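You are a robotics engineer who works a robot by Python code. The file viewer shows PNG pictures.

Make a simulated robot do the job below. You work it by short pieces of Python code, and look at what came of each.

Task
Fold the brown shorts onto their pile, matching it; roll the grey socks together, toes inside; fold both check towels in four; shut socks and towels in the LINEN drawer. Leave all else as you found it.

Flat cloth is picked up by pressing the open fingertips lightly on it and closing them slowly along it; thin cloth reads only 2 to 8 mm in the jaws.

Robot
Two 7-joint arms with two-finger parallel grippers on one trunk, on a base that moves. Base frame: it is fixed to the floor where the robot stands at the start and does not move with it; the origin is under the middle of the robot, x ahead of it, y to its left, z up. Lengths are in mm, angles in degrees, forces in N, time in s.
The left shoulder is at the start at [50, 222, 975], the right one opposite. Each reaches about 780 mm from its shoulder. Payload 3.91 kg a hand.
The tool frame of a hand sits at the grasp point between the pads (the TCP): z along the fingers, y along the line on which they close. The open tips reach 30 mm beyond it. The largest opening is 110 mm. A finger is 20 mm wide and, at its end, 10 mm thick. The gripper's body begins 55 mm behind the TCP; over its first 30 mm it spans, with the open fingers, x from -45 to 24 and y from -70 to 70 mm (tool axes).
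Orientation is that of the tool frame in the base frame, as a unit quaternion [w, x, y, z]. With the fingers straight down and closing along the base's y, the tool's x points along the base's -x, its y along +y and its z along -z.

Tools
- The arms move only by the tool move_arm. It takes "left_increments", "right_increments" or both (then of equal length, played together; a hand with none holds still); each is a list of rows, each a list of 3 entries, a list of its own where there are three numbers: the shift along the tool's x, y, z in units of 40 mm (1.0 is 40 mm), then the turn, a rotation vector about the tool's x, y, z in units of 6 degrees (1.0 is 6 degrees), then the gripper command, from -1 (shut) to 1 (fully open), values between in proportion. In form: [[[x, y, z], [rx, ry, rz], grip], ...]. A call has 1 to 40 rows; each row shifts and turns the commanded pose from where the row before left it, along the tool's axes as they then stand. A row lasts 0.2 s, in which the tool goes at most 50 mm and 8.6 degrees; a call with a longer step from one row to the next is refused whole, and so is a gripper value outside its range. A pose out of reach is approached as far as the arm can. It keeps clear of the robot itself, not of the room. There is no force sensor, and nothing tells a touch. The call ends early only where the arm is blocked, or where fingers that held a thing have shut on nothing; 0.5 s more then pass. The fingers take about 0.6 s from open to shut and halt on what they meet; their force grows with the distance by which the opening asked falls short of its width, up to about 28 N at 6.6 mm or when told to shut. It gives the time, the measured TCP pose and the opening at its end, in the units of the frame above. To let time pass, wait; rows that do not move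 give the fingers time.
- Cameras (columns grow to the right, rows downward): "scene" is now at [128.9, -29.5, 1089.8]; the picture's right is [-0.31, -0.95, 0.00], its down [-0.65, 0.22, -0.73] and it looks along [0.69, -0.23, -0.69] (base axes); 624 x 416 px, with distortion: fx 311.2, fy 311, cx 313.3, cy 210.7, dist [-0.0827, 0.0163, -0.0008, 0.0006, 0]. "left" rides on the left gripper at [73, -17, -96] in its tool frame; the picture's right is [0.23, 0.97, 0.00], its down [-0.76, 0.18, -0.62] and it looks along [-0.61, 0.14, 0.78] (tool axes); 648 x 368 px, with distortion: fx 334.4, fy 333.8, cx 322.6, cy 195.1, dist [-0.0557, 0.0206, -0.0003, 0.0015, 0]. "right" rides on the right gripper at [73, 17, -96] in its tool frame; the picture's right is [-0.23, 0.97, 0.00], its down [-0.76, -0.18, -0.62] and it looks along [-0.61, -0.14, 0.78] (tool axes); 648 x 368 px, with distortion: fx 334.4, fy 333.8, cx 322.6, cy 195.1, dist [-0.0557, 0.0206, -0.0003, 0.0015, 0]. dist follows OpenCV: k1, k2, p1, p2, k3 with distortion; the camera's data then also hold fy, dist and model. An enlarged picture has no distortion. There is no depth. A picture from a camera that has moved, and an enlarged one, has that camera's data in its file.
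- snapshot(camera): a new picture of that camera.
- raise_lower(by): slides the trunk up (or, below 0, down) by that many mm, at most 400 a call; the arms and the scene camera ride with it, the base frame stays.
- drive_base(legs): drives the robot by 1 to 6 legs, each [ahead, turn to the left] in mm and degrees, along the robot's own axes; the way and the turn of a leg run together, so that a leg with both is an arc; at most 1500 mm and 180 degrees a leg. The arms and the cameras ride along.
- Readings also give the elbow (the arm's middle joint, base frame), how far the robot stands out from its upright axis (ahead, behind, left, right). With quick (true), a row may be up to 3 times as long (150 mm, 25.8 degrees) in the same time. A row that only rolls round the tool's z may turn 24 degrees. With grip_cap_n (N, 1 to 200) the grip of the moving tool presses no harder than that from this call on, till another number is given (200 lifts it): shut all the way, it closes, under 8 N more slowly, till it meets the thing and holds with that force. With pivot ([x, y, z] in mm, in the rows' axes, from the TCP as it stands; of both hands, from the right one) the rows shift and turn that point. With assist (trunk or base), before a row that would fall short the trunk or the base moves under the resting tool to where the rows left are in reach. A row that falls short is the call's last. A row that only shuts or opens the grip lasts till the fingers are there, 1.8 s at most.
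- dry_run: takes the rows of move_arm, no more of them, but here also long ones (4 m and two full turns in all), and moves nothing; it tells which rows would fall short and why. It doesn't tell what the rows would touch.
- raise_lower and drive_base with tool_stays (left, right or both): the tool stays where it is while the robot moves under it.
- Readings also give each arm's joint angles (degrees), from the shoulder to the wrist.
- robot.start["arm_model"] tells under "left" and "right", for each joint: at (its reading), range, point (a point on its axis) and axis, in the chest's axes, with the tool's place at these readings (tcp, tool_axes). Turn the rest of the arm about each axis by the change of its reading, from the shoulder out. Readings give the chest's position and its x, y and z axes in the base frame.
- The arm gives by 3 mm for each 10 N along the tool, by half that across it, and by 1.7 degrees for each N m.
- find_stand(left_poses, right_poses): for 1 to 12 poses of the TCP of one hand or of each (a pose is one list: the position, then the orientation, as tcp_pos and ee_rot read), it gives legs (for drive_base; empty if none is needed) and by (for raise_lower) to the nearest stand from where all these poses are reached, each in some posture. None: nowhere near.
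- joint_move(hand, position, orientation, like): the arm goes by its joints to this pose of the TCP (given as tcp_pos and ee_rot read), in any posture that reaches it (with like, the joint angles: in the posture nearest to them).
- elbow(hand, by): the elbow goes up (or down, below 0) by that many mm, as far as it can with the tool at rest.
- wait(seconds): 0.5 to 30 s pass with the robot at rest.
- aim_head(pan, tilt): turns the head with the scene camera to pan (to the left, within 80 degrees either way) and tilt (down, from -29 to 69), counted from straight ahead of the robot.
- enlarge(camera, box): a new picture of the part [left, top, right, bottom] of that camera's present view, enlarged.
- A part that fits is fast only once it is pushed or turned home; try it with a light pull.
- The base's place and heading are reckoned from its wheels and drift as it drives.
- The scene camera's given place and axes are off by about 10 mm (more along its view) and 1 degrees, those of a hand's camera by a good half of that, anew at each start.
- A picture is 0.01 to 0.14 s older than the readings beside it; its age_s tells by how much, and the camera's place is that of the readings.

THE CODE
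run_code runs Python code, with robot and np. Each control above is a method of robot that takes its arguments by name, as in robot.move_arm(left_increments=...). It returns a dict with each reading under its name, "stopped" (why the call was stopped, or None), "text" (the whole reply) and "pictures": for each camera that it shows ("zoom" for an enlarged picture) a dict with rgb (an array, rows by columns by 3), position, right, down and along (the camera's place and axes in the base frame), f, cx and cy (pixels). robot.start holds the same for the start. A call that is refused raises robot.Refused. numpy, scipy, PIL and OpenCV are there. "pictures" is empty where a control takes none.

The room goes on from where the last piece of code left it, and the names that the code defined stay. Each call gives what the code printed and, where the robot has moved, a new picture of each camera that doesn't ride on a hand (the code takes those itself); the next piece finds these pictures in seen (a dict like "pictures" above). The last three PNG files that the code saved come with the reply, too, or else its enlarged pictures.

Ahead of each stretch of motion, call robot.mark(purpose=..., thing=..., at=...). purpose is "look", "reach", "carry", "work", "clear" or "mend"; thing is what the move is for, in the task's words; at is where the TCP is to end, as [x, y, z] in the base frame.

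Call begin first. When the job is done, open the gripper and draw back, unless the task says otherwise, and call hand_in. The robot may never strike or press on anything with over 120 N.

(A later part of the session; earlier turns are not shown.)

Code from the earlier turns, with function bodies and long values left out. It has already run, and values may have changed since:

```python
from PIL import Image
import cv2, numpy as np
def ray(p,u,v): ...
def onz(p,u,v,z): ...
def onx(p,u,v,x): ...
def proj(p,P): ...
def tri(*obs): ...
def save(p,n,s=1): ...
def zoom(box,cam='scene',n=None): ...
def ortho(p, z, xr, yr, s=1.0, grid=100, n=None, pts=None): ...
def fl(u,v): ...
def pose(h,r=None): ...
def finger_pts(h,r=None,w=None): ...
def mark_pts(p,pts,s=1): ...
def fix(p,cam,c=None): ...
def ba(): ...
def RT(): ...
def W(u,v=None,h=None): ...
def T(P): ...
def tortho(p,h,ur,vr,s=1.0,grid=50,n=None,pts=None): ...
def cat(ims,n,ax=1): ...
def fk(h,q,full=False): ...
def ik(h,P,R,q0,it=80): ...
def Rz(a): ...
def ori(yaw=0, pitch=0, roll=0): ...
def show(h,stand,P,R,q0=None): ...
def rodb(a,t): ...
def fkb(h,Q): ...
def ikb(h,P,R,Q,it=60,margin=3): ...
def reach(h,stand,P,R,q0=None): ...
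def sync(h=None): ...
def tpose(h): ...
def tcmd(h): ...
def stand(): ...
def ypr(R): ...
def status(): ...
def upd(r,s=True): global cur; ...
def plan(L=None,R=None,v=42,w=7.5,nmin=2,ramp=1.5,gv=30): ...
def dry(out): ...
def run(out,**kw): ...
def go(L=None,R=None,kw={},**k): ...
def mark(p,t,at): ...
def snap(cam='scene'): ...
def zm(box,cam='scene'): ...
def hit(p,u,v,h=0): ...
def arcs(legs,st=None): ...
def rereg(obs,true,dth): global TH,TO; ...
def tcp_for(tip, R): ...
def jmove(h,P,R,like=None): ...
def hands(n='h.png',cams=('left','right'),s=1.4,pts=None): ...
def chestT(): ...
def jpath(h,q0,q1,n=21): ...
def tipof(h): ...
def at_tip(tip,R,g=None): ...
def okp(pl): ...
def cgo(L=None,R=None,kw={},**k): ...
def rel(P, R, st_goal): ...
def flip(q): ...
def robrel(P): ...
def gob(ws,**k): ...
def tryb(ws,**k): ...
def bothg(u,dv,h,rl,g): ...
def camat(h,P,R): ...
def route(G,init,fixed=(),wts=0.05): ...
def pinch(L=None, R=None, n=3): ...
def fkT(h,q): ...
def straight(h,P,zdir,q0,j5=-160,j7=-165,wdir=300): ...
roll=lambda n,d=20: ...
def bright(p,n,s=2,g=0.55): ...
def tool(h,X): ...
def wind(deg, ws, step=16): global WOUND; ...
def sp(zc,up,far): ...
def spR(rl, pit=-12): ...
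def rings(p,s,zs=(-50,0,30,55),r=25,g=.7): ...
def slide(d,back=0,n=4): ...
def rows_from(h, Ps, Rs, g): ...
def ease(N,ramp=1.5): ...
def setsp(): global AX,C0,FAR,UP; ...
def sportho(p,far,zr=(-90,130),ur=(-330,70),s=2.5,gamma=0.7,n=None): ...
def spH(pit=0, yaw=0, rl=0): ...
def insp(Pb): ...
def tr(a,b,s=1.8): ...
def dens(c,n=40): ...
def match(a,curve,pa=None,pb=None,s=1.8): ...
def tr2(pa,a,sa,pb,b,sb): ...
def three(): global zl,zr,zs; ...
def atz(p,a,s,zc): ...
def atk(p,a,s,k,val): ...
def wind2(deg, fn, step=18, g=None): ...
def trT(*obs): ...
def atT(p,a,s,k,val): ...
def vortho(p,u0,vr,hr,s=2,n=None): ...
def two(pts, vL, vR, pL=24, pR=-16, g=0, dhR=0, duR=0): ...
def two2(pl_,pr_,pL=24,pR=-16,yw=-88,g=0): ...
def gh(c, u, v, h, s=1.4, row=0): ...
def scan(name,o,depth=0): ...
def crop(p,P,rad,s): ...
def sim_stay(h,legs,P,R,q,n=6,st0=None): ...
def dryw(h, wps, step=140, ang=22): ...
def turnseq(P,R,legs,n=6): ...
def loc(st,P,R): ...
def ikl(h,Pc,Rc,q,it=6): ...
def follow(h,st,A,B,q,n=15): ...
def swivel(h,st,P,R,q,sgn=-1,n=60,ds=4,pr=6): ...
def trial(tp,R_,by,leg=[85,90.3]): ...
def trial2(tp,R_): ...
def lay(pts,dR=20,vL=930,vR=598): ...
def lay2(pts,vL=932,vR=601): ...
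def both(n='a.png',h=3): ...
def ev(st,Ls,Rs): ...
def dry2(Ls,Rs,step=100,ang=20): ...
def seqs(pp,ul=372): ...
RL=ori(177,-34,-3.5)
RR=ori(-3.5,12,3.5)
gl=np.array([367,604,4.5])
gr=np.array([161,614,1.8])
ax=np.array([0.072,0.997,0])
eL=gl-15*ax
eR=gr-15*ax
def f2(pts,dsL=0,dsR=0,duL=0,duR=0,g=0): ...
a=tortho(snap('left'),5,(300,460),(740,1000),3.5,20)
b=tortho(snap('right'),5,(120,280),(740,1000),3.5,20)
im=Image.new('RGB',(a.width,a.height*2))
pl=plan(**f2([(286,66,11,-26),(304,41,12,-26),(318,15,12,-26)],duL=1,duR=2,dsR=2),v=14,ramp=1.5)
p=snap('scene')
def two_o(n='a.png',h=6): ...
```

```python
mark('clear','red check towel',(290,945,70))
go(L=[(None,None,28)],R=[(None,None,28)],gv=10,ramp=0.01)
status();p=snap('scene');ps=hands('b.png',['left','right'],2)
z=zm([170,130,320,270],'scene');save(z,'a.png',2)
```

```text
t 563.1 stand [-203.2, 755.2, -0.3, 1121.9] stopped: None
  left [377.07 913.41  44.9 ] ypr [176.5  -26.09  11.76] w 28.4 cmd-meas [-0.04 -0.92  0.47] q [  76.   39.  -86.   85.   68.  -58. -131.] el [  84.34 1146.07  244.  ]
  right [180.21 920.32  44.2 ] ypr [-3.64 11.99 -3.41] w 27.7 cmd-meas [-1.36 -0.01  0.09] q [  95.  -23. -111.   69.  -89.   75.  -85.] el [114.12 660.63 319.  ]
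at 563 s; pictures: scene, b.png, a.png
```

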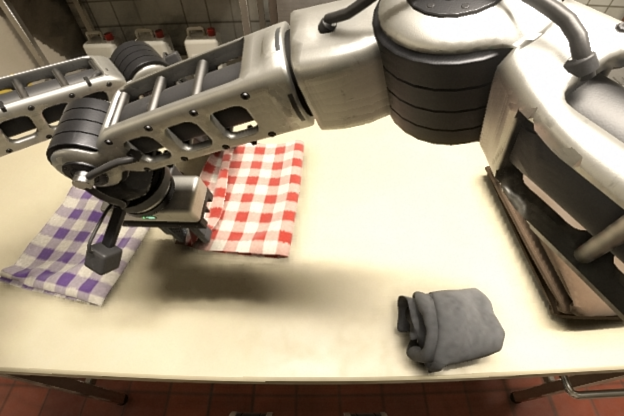

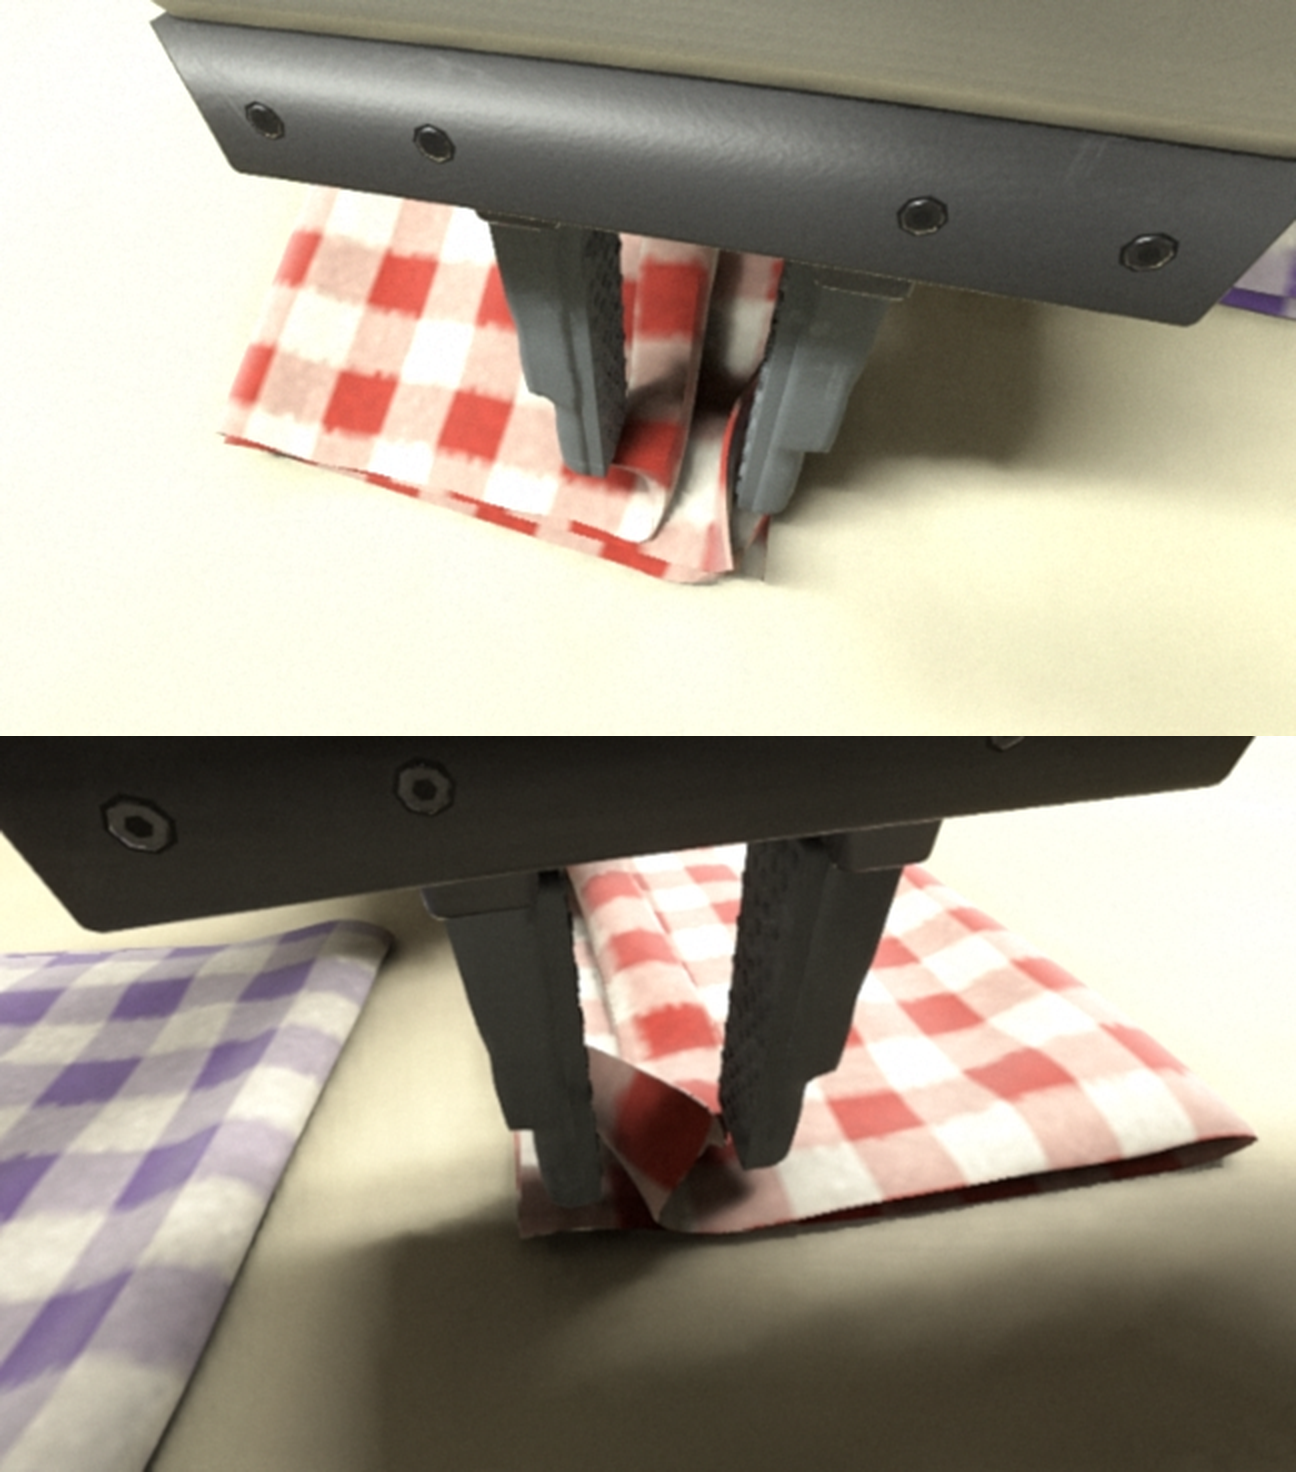

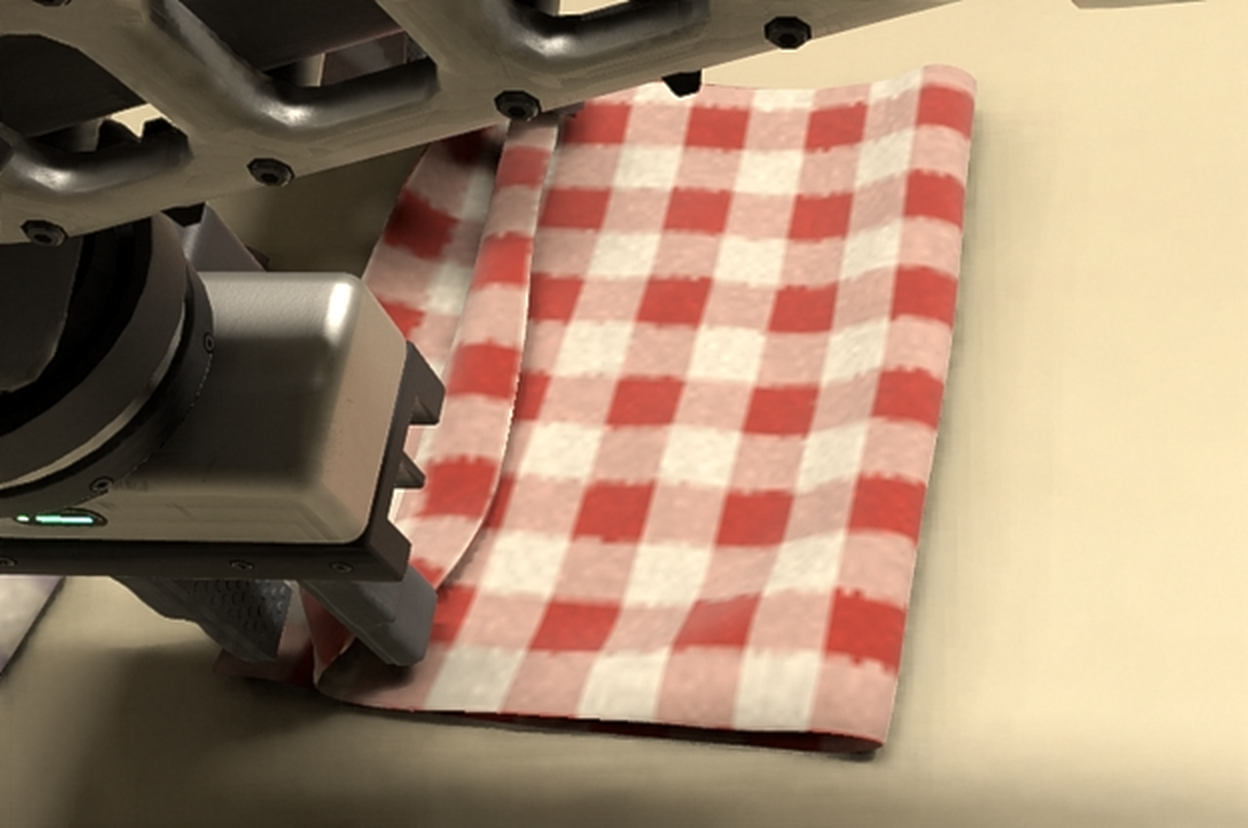

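```python
def PL(s,h,r_,g=28,du=1): return at_tip(eL*[1,1,0]+s*ax+[du,0,h],ori(176.5,-24,r_),g)
def PR(s,h,r_,g=28,du=2): return at_tip(eR*[1,1,0]+s*ax+[du,0,h],ori(-3.5,12,r_),g)
pl=plan(L=[PL(316,14.5,-3,du=-3),PL(336,14.5,-4,du=-2),PL(358,15,-4,du=-2),PL(366,50,0,du=-4)],R=[PR(320,16,4,du=5),PR(338,16,10,du=6),PR(360,16,16,du=6),PR(362,52,16,du=0)],v=[10,12,12,20],w=5,ramp=1)
if okp(pl): run(pl)
status();p=snap('scene');ps=hands('b.png',['left','right'],2)
z=zm([150,130,320,270],'scene');save(z,'a.png',2)
```

```text
t 565.7 stand [-203.1, 755.2, -0.3, 1121.9] stopped: None
  left [376.03 955.19  77.6 ] ypr [176.68 -24.14  -0.32] w 28.4 cmd-meas [ 0.07 -0.49 -0.19] q [  82.   40.  -87.   86.   66.  -70. -134.] el [  84.26 1152.15  269.  ]
  right [180.71 952.42  80.1 ] ypr [-3.71 11.93 16.01] w 27.7 cmd-meas [-1.44 -0.15  0.11] q [  97.  -15. -105.   79.  -96.   61.  -77.] el [127.77 624.48 330.  ]
at 566 s; pictures: scene, b.png, a.png
```

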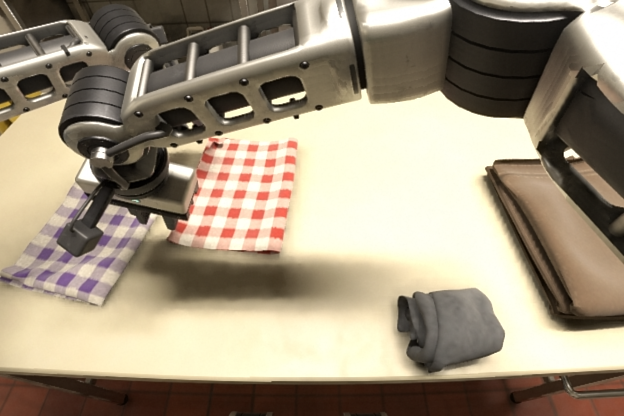

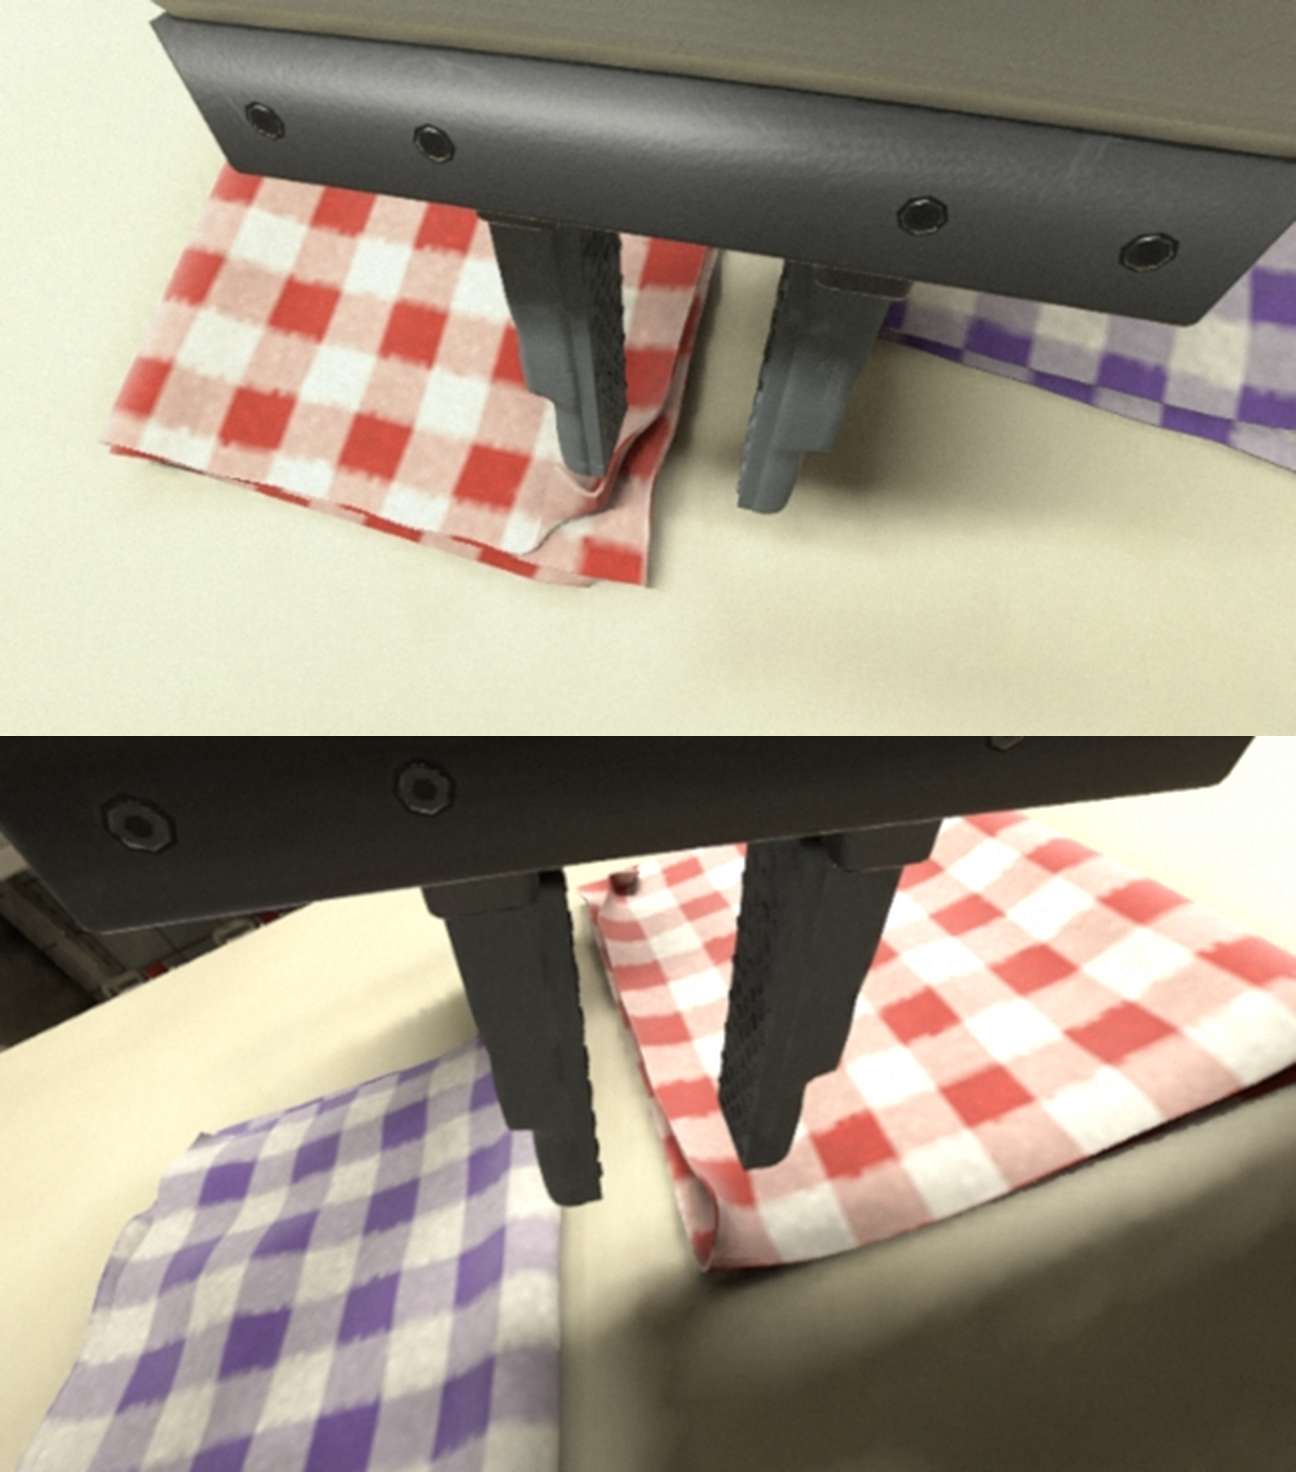

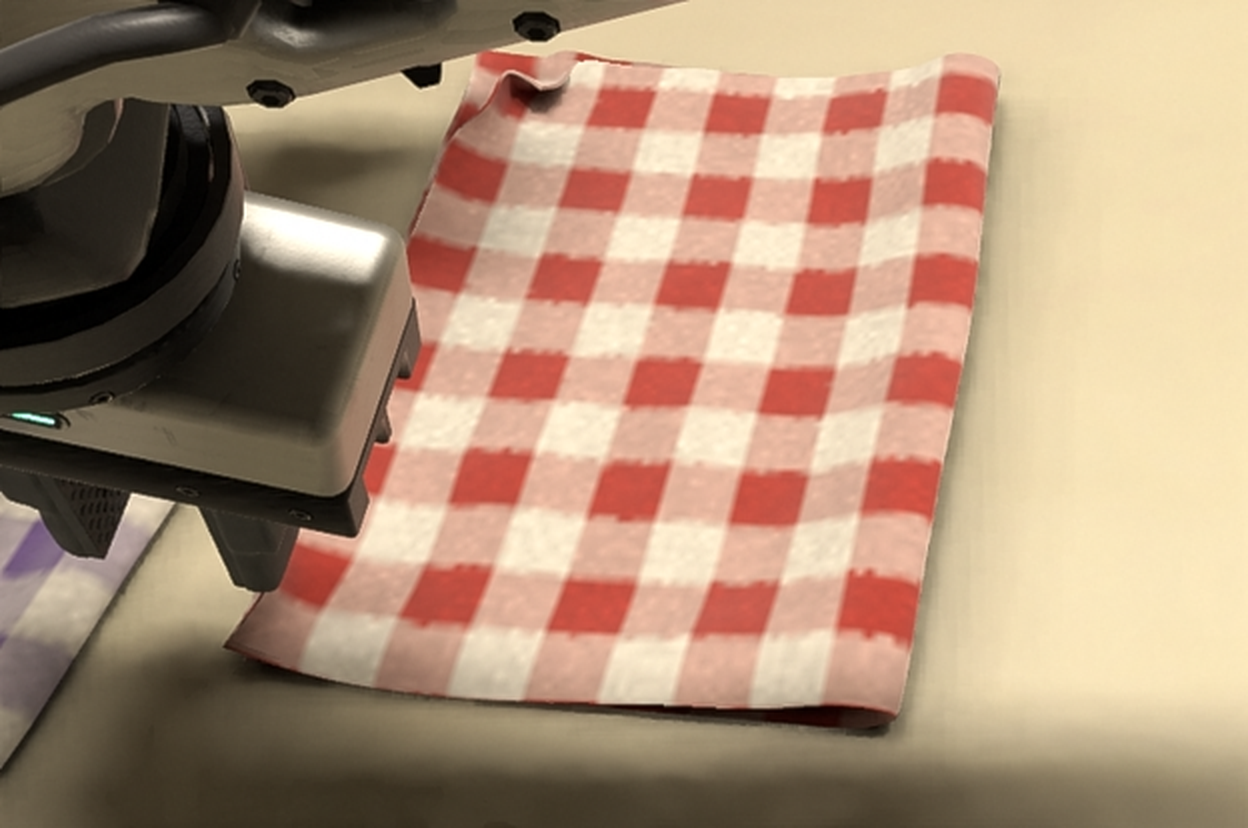

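```python
tortho(p,6,(80,470),(650,1050),2,20,n='c.png');pRed=p
zc=zm([190,130,250,170],'scene');save(zc,'b.png',1.5)
r=robot.aim_head(pan=-55,tilt=55);upd(r,False)
p=snap('scene');save(p,'a.png',2)
```

```text
at 567 s; pictures: scene, c.png, b.png, a.png
```

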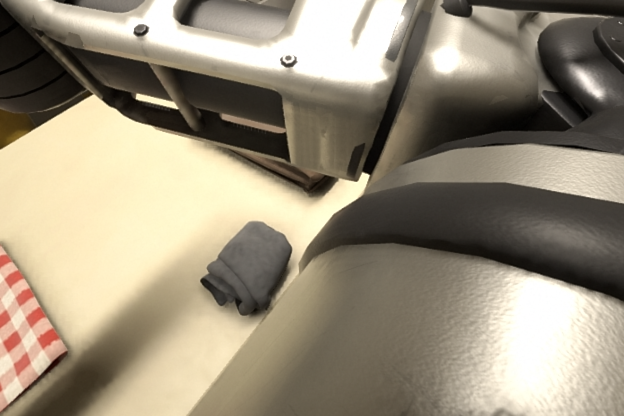

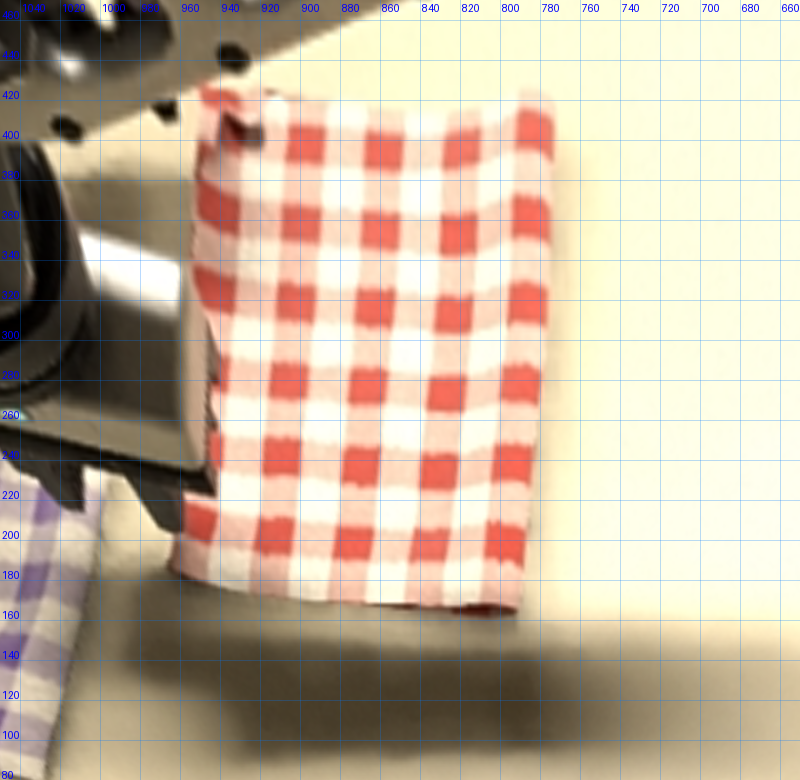

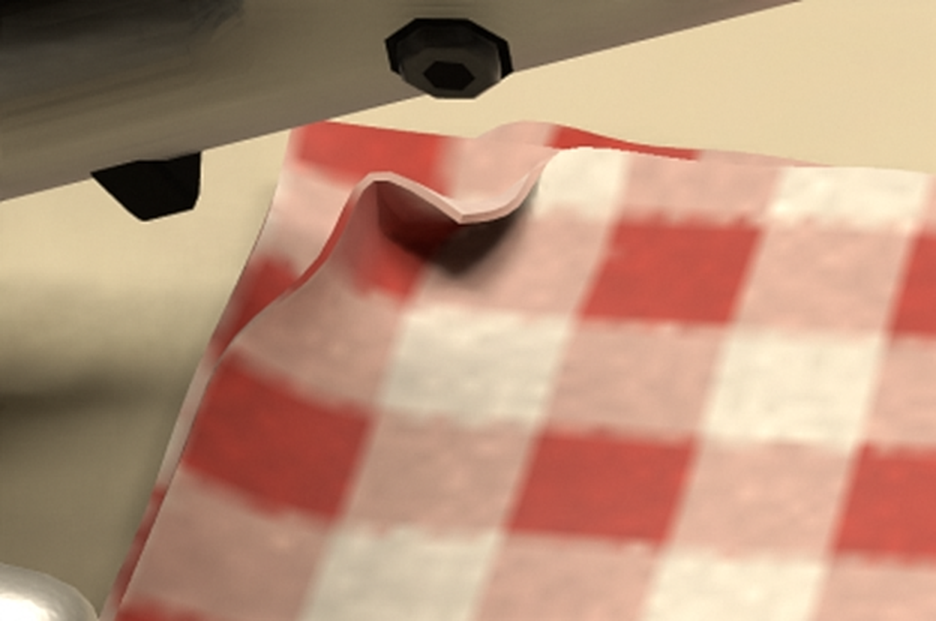

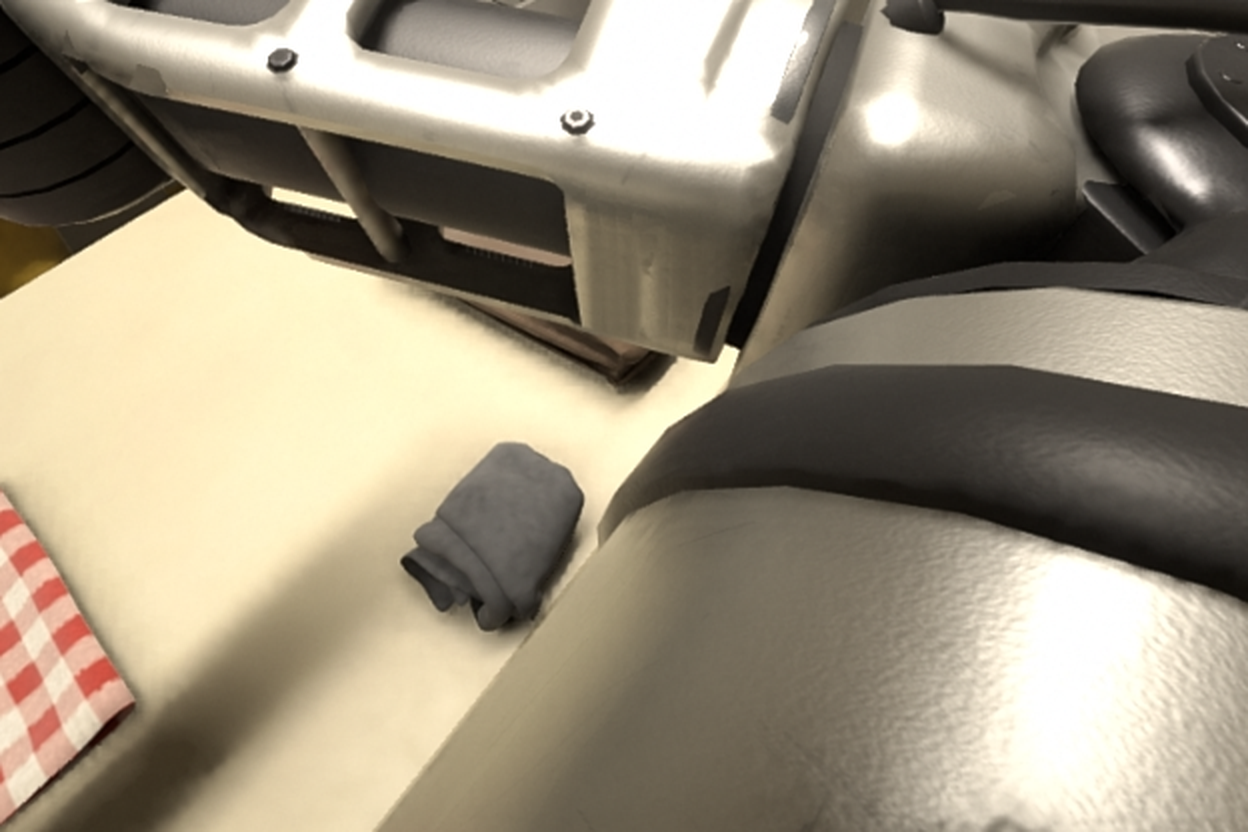

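```python
for hh in (15,22,28): print(atT(zc,(462,220),1.5,2,hh),atT(zc,(378,178),1.5,2,hh))
print(atT(zc,(455,270),1.5,2,9),atT(zc,(298,122),1.5,2,7))
a=tortho(snap('left'),9,(350,460),(860,1000),6,10,n='a.png')
# handle poses: jaws in the u-h plane; fingers lean to +u
for yaw,rl in ((-90,50),(-90,65),(90,-55)):
    Rh=ori(yaw,0,rl)
    seq=[at_tip((120,720,130),ori(yaw*0.3,5,rl*0.2),40),at_tip((-40,420,110),ori(yaw*0.8,0,rl*0.7),45),at_tip((-75,300,-50),Rh,45),(np.array([-25,300,-125.]),Rh,45),(np.array([-200,300,-125.]),Rh,20),(np.array([-330,300,-125.]),Rh,20),(np.array([-430,300,-125.]),Rh,20)]
    print(yaw,rl,dryw('right',seq))
    q=np.array([97,-15,-105,79,-96,61,-77.]);a=tcmd('right')
    for b in seq:
        q=follow('right',stand(),a,b,q);a=b;Pc,Rc,M,o=loc(stand(),b[0],b[1]);pts=fkb('right',q[None])[2][0]@M.T+o;print('  ',q.round(),pts[3].round(),pts[5].round())
```

```text
[395. 921.  15.] [404. 933.  15.]
[387. 917.  22.] [395. 929.  22.]
[380. 915.  28.] [388. 926.  28.]
[393. 922.   9.] [424. 949.   7.]
-90 50 ([2, 5, 7, 8, 10, 11, 12], 'right hand would fall short: row 3, 4, 5, 6, 7, 8, 9, 10, 11, 12 (row 3: joint 4 at its end (1 is at the shoulder); short by 48.0 mm and 7.0 degrees; another posture of the arm reaches the last pose; with assist the robot looks for a place from which the rows are in reach)')
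   [ 112.   27. -101.  128.  -85.   72.  -53.] [ 99. 412. 402.] [ 86. 695. 346.]
   [ 116.  169.  -93.  158.  -81.   83. -118.] [-414.  457.  176.] [-160.  381.  290.]
   [ 131.  188. -111.  120.  -92.   68. -159.] [-374.  557.  102.] [-244.  300.   91.]
   [ 144.  185. -123.  106. -105.   60. -163.] [-320.  541.   54.] [-171.  300.   -3.]
   [ 131.  190. -110.   94.  -82.   71. -189.] [-374.  567.  103.] [-346.  300.   -3.]
   [ 125.  186. -103.   71.  -72.   84. -208.] [-395.  545.  127.] [-476.  300.   -3.]
   [ 122.  173. -101.   36.  -70.   97. -228.] [-400.  478.  142.] [-576.  300.   -3.]
-90 65 ([2, 5, 7, 8, 10, 11, 12], 'right hand would fall short: row 3, 4, 5, 6, 7, 8, 9, 10, 11, 12 (row 3: joint 4 at its end (1 is at the shoulder); short by 62.0 mm and 9.0 degrees; the last pose is in reach with the trunk moved by -150.0 mm; with assist the robot looks for a place from which the rows are in reach)')
   [ 112.   29. -101.  130.  -87.   70.  -52.] [ 95. 402. 400.] [ 80. 685. 344.]
   [ 106.  179. -100.  154.  -73.   67. -137.] [-440.  508.  219.] [-189.  372.  264.]
   [ 129.  189. -115.  110.  -71.   63. -179.] [-379.  561.  108.] [-274.  300.   43.]
   [ 143.  184. -125.   97.  -80.   56. -185.] [-325.  538.   57.] [-197.  300.  -45.]
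   [ 132.  187. -112.   81.  -63.   76. -204.] [-372.  551.   98.] [-372.  300.  -45.]
   [ 127.  179. -107.   52.  -57.   95. -220.] [-389.  509.  119.] [-502.  300.  -45.]
   [ 125.  164. -106.   13.  -57.  111. -238.] [-382.  431.  138.] [-589.  308.  -21.]
90 -55 ([2, 5, 7, 8, 10, 11, 12], 'right hand would fall short: row 3, 4, 5, 6, 7, 8, 9, 10, 11, 12 (row 3: joint 4 at its end (1 is at the shoulder); short by 14.0 mm and 2.0 degrees; another posture of the arm reaches the last pose; with assist the robot looks for a place from which the rows are in reach)')
   [ 114.   15. -102.  121.  -80.   83. -106.] [113. 471. 419.] [ 84. 749. 345.]
   [  97.  183. -104.  173. -111.   58. -261.] [-449.  532.  259.] [-170.  462.  282.]
   [ 114.  180. -126.  117.  -72.   47. -350.] [-422.  516.  171.] [-255.  300.   76.]
   [ 130.  173. -138.  103.  -82.   39. -350.] [-370.  483.  102.] [-181.  300.  -16.]
   [ 120.  184. -124.   90.  -62.   61. -379.] [-406.  537.  141.] [-356.  300.  -16.]
   [ 118.  181. -118.   65.  -54.   80. -396.] [-413.  522.  154.] [-486.  300.  -16.]
   [ 122.  165. -117.   19.  -53.  101. -417.] [-390.  438.  145.] [-586.  300.  -16.]
at 567 s; pictures: scene, a.png
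```

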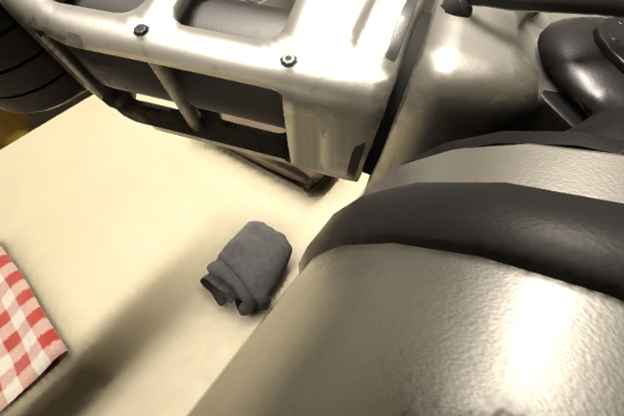

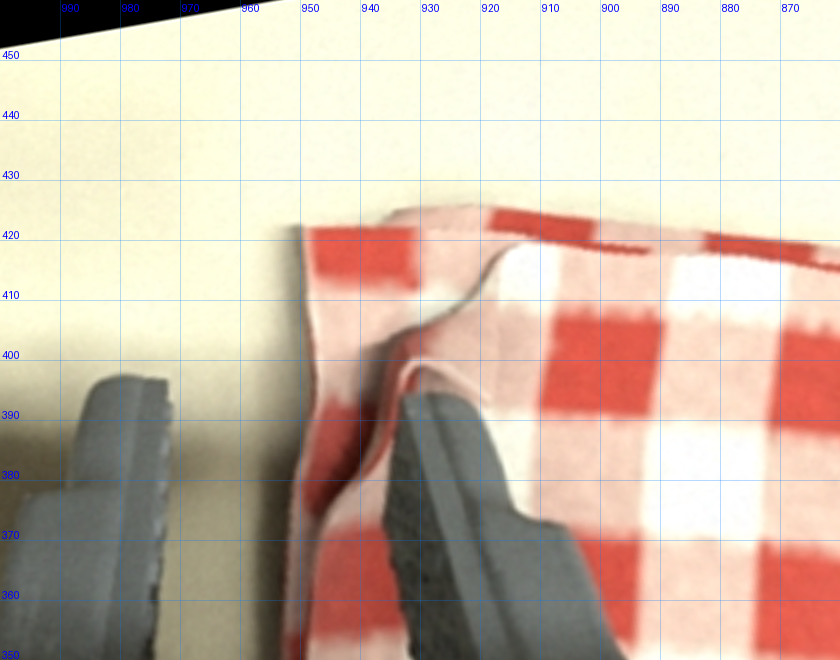

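```python
G1=np.array([-203,755,-70.])
mark('work','red check towel',(415,955,42))
Rs_=ori(170,-22,0)
wr=rel(*at_tip((-150,300,115),ori(-90,0,25))[:2],G1);wl=rel(*at_tip((120,600,170),ori(170,0,0))[:2],G1)
pl=plan(L=[at_tip((372,915,48),Rs_,8),at_tip((368,898,24),Rs_,3),at_tip((376,905,13.5),Rs_,3),at_tip((402,930,13),Rs_,3),at_tip((428,956,13),Rs_,3),at_tip((430,964,50),Rs_,3)],
        R=[at_tip((175,900,80),ori(-5,10,12),30),at_tip((180,860,95),ori(-7,9,12),32),at_tip((185,830,100),ori(-9,8,12),34),at_tip((195,770,110),ori(-12,6,14),36),at_tip((210,715,115),ori(-15,4,18),38),at_tip((230,680,115),ori(-18,2,22),40)],v=[25,22,18,22,22,25],ramp=1.5)
if okp(pl): run(pl)
status();print(wr[0].round(),ypr(wr[1]),wl[0].round(),ypr(wl[1]))
a=tortho(snap('left'),9,(350,460),(860,1000),6,10,n='a.png')
ps=hands('b.png',['left'],2)
```

```text
t 570.9 stand [-203.2, 755.2, -0.3, 1118.8] stopped: None
  left [418.37 966.6   77.6 ] ypr [170.39 -22.04  -0.47] w 4.6 cmd-meas [ 0.56 -0.64  0.22] q [  83.   35.  -86.   70.   74.  -68. -152.] el [ 102.03 1126.91  268.  ]
  right [226.2  669.09 143.  ] ypr [-18.17   2.03  22.17] w 38.0 cmd-meas [-0.67  0.55 -0.2 ] q [ 102.   42. -101.  112.  -83.   62.  -93.] el [ 73.88 343.42 345.  ]
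[238. 635. 142.] [-20.3  -0.   25. ] [  54. 1004.  200.] [-120.3   -0.     0. ]
at 571 s; pictures: scene, a.png, b.png
```

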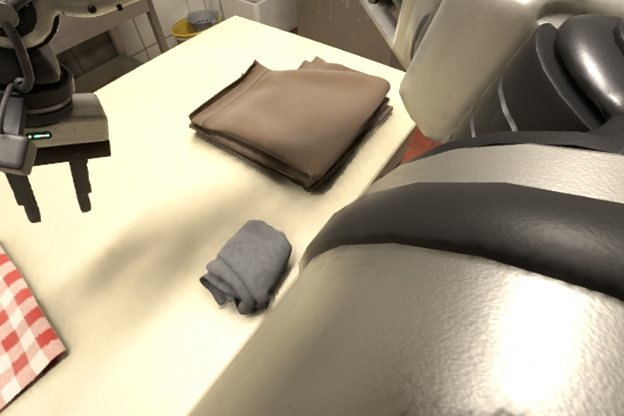

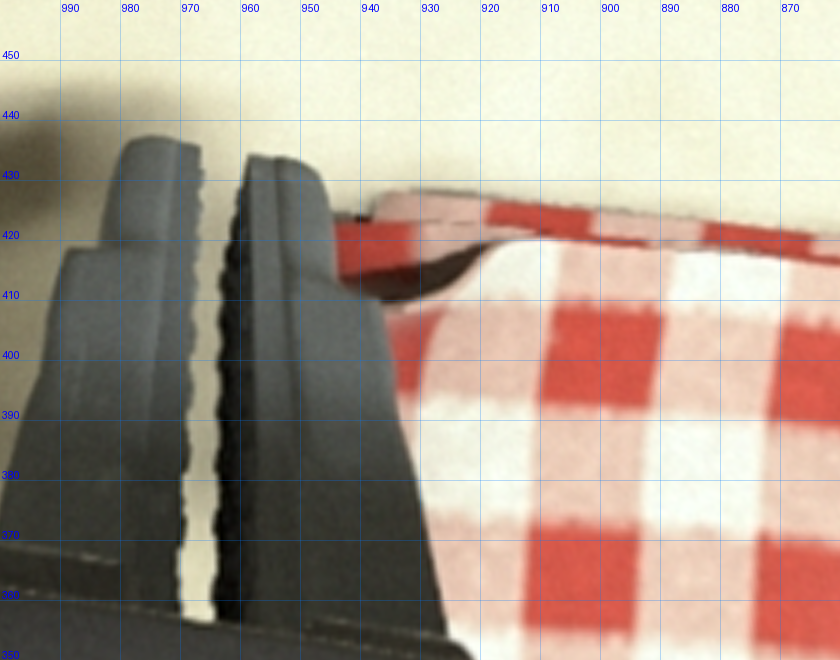

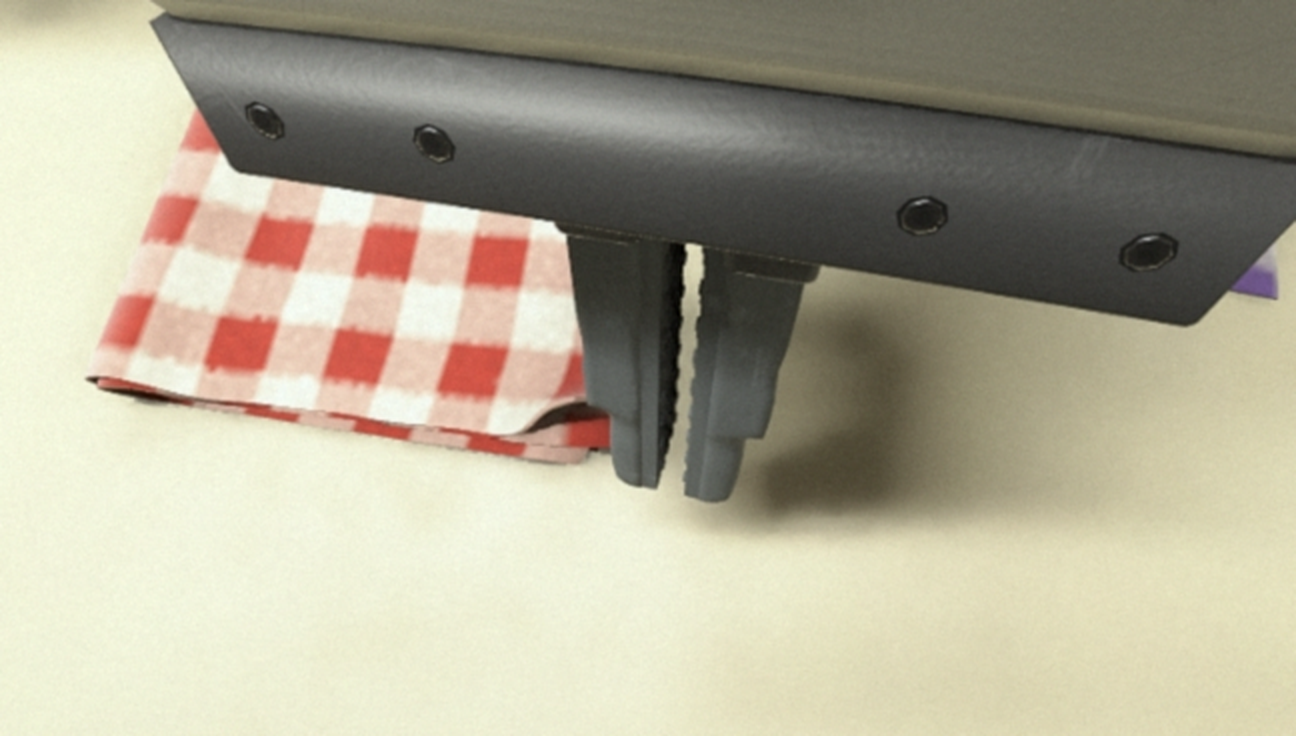

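```python
mark('reach','LINEN drawer',(-25,275,-125))
pl=plan(L=[at_tip((380,975,120),ori(190,-12,0),40),at_tip((280,1000,165),ori(230,0,0),70)],R=[at_tip((240,650,115),ori(-20,0,25),45),at_tip((250,630,115),ori(-20,0,28),45)],v=40)
if okp(pl): run(pl)
r=robot.drive_base(legs=[[0,-70]]);print(r['stopped']);upd(r,True)
r=robot.aim_head(pan=8,tilt=55);upd(r,False);status()
p=snap('scene');save(p,'a.png',2)
```

```text
None
t 578.7 stand [-200.5, 753.3, -70.3, 1119.1] stopped: None
  left [194.12 383.23 195.3 ] ypr [160.22  -0.11  -0.03] w 68.6 cmd-meas [0.18 0.13 0.  ] q [  94.   47.  -80.   90.   93. -103.  -86.] el [289.24 647.55 318.  ]
  right [-177.16  284.04  141.6 ] ypr [-90.31  -0.1   27.75] w 44.9 cmd-meas [0.2  0.04 0.  ] q [ 100.   53. -100.  110.  -78.   59. -106.] el [-540.74  370.58  328.  ]
at 579 s; pictures: scene, a.png
```

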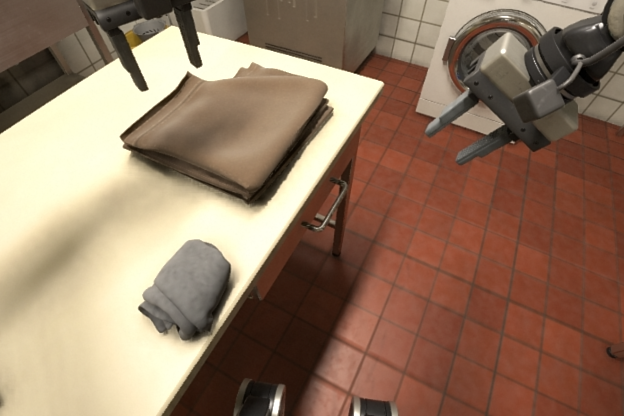

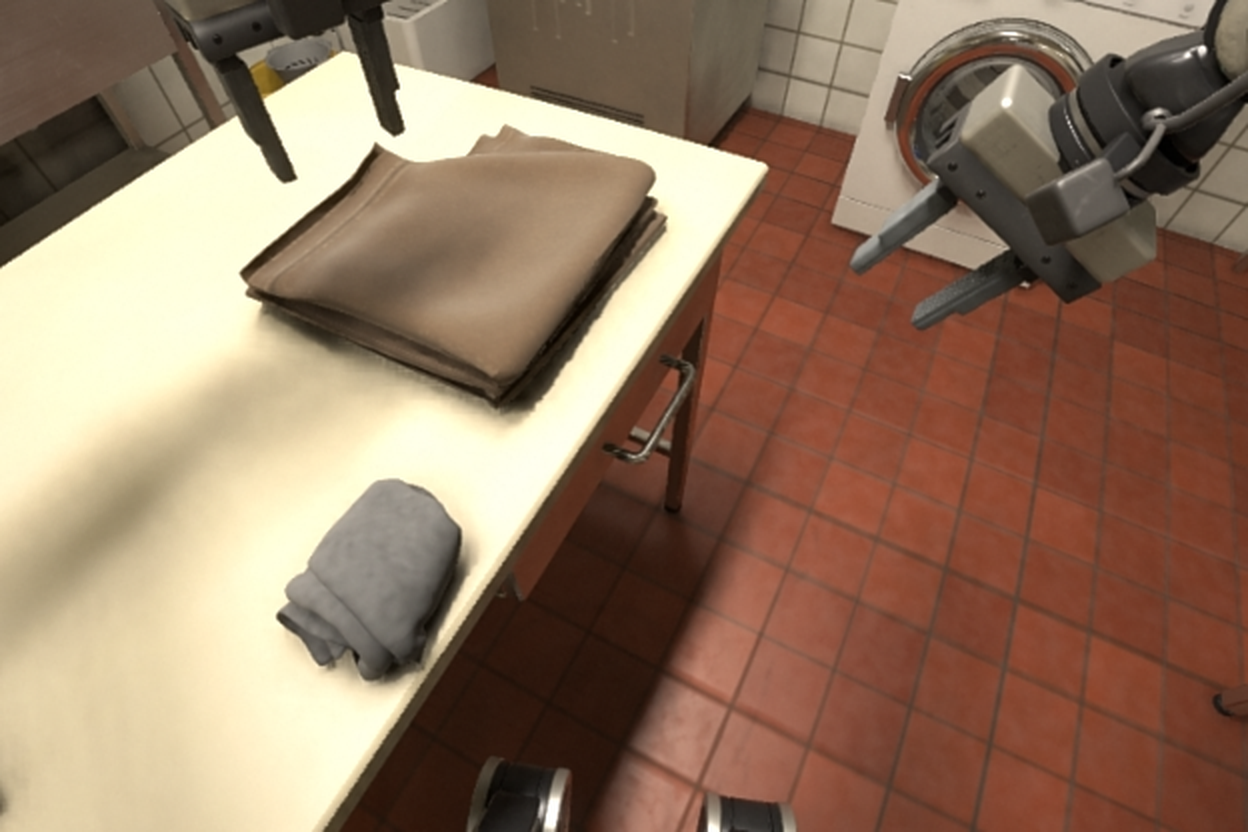

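```python
tortho(p,0,(-100,500),(-60,780),1.3,50,n='a.png')
zh=zm([280,160,380,250],'scene');save(zh,'b.png',2)
for hh in (-110,-125,-140): print(atT(p,(691,370),2,2,hh),atT(p,(641,458),2,2,hh),atT(p,(607,447),2,2,hh))
```

```text
[ -18.  228. -110.] [ -22.  348. -110.] [  13.  353. -110.]
[ -14.  216. -125.] [ -18.  340. -125.] [  18.  345. -125.]
[ -10.  204. -140.] [ -14.  332. -140.] [  23.  336. -140.]
at 579 s; pictures: a.png, b.png
```

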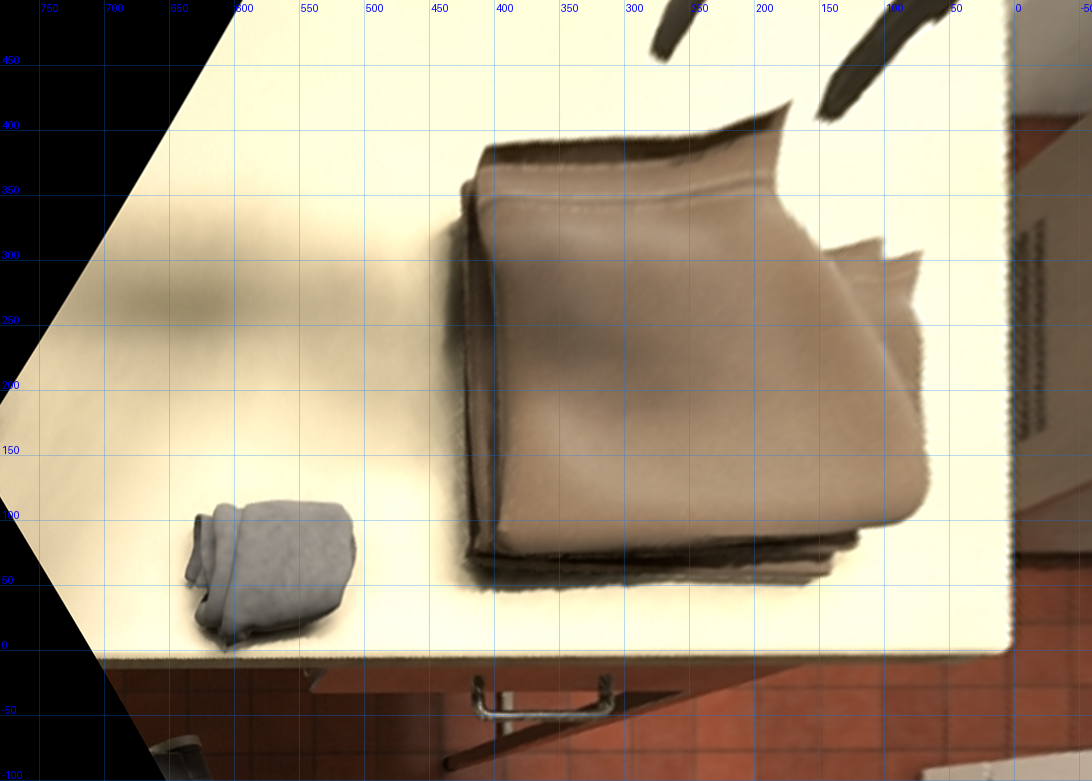

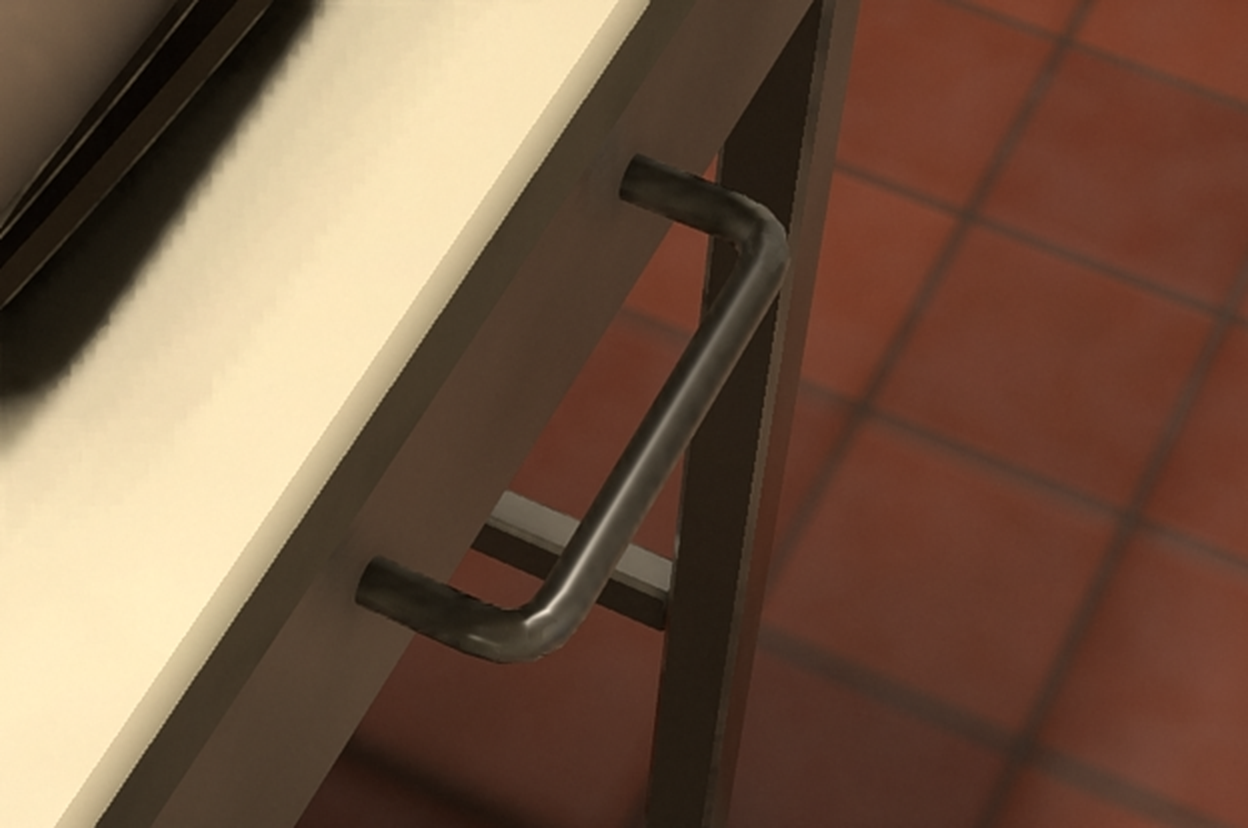

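```python
mark('reach','LINEN drawer',(-28,278,-117))
Rh=ori(-90,0,55)
pl=plan(R=[at_tip((-120,280,10),ori(-90,0,42),45),at_tip((-62,280,-88),Rh,45)],v=36)
if okp(pl): run(pl)
status();pr=snap('right');save(pr,'a.png',2)
```

```text
t 580.6 stand [-200.5, 753.3, -70.3, 1118.9] stopped: None
  left [194.12 383.23 195.3 ] ypr [160.22  -0.11  -0.03] w 68.6 cmd-meas [0.18 0.13 0.  ] q [  94.   47.  -80.   90.   93. -103.  -86.] el [289.24 647.55 318.  ]
  right [-86.27 279.83 -70.9 ] ypr [-89.94  -0.07  54.84] w 44.9 cmd-meas [-0.31  0.17  0.11] q [  55.   38.  -89.   84.  -68.   21. -148.] el [-484.02  382.86  157.  ]
at 581 s; pictures: scene, a.png
```

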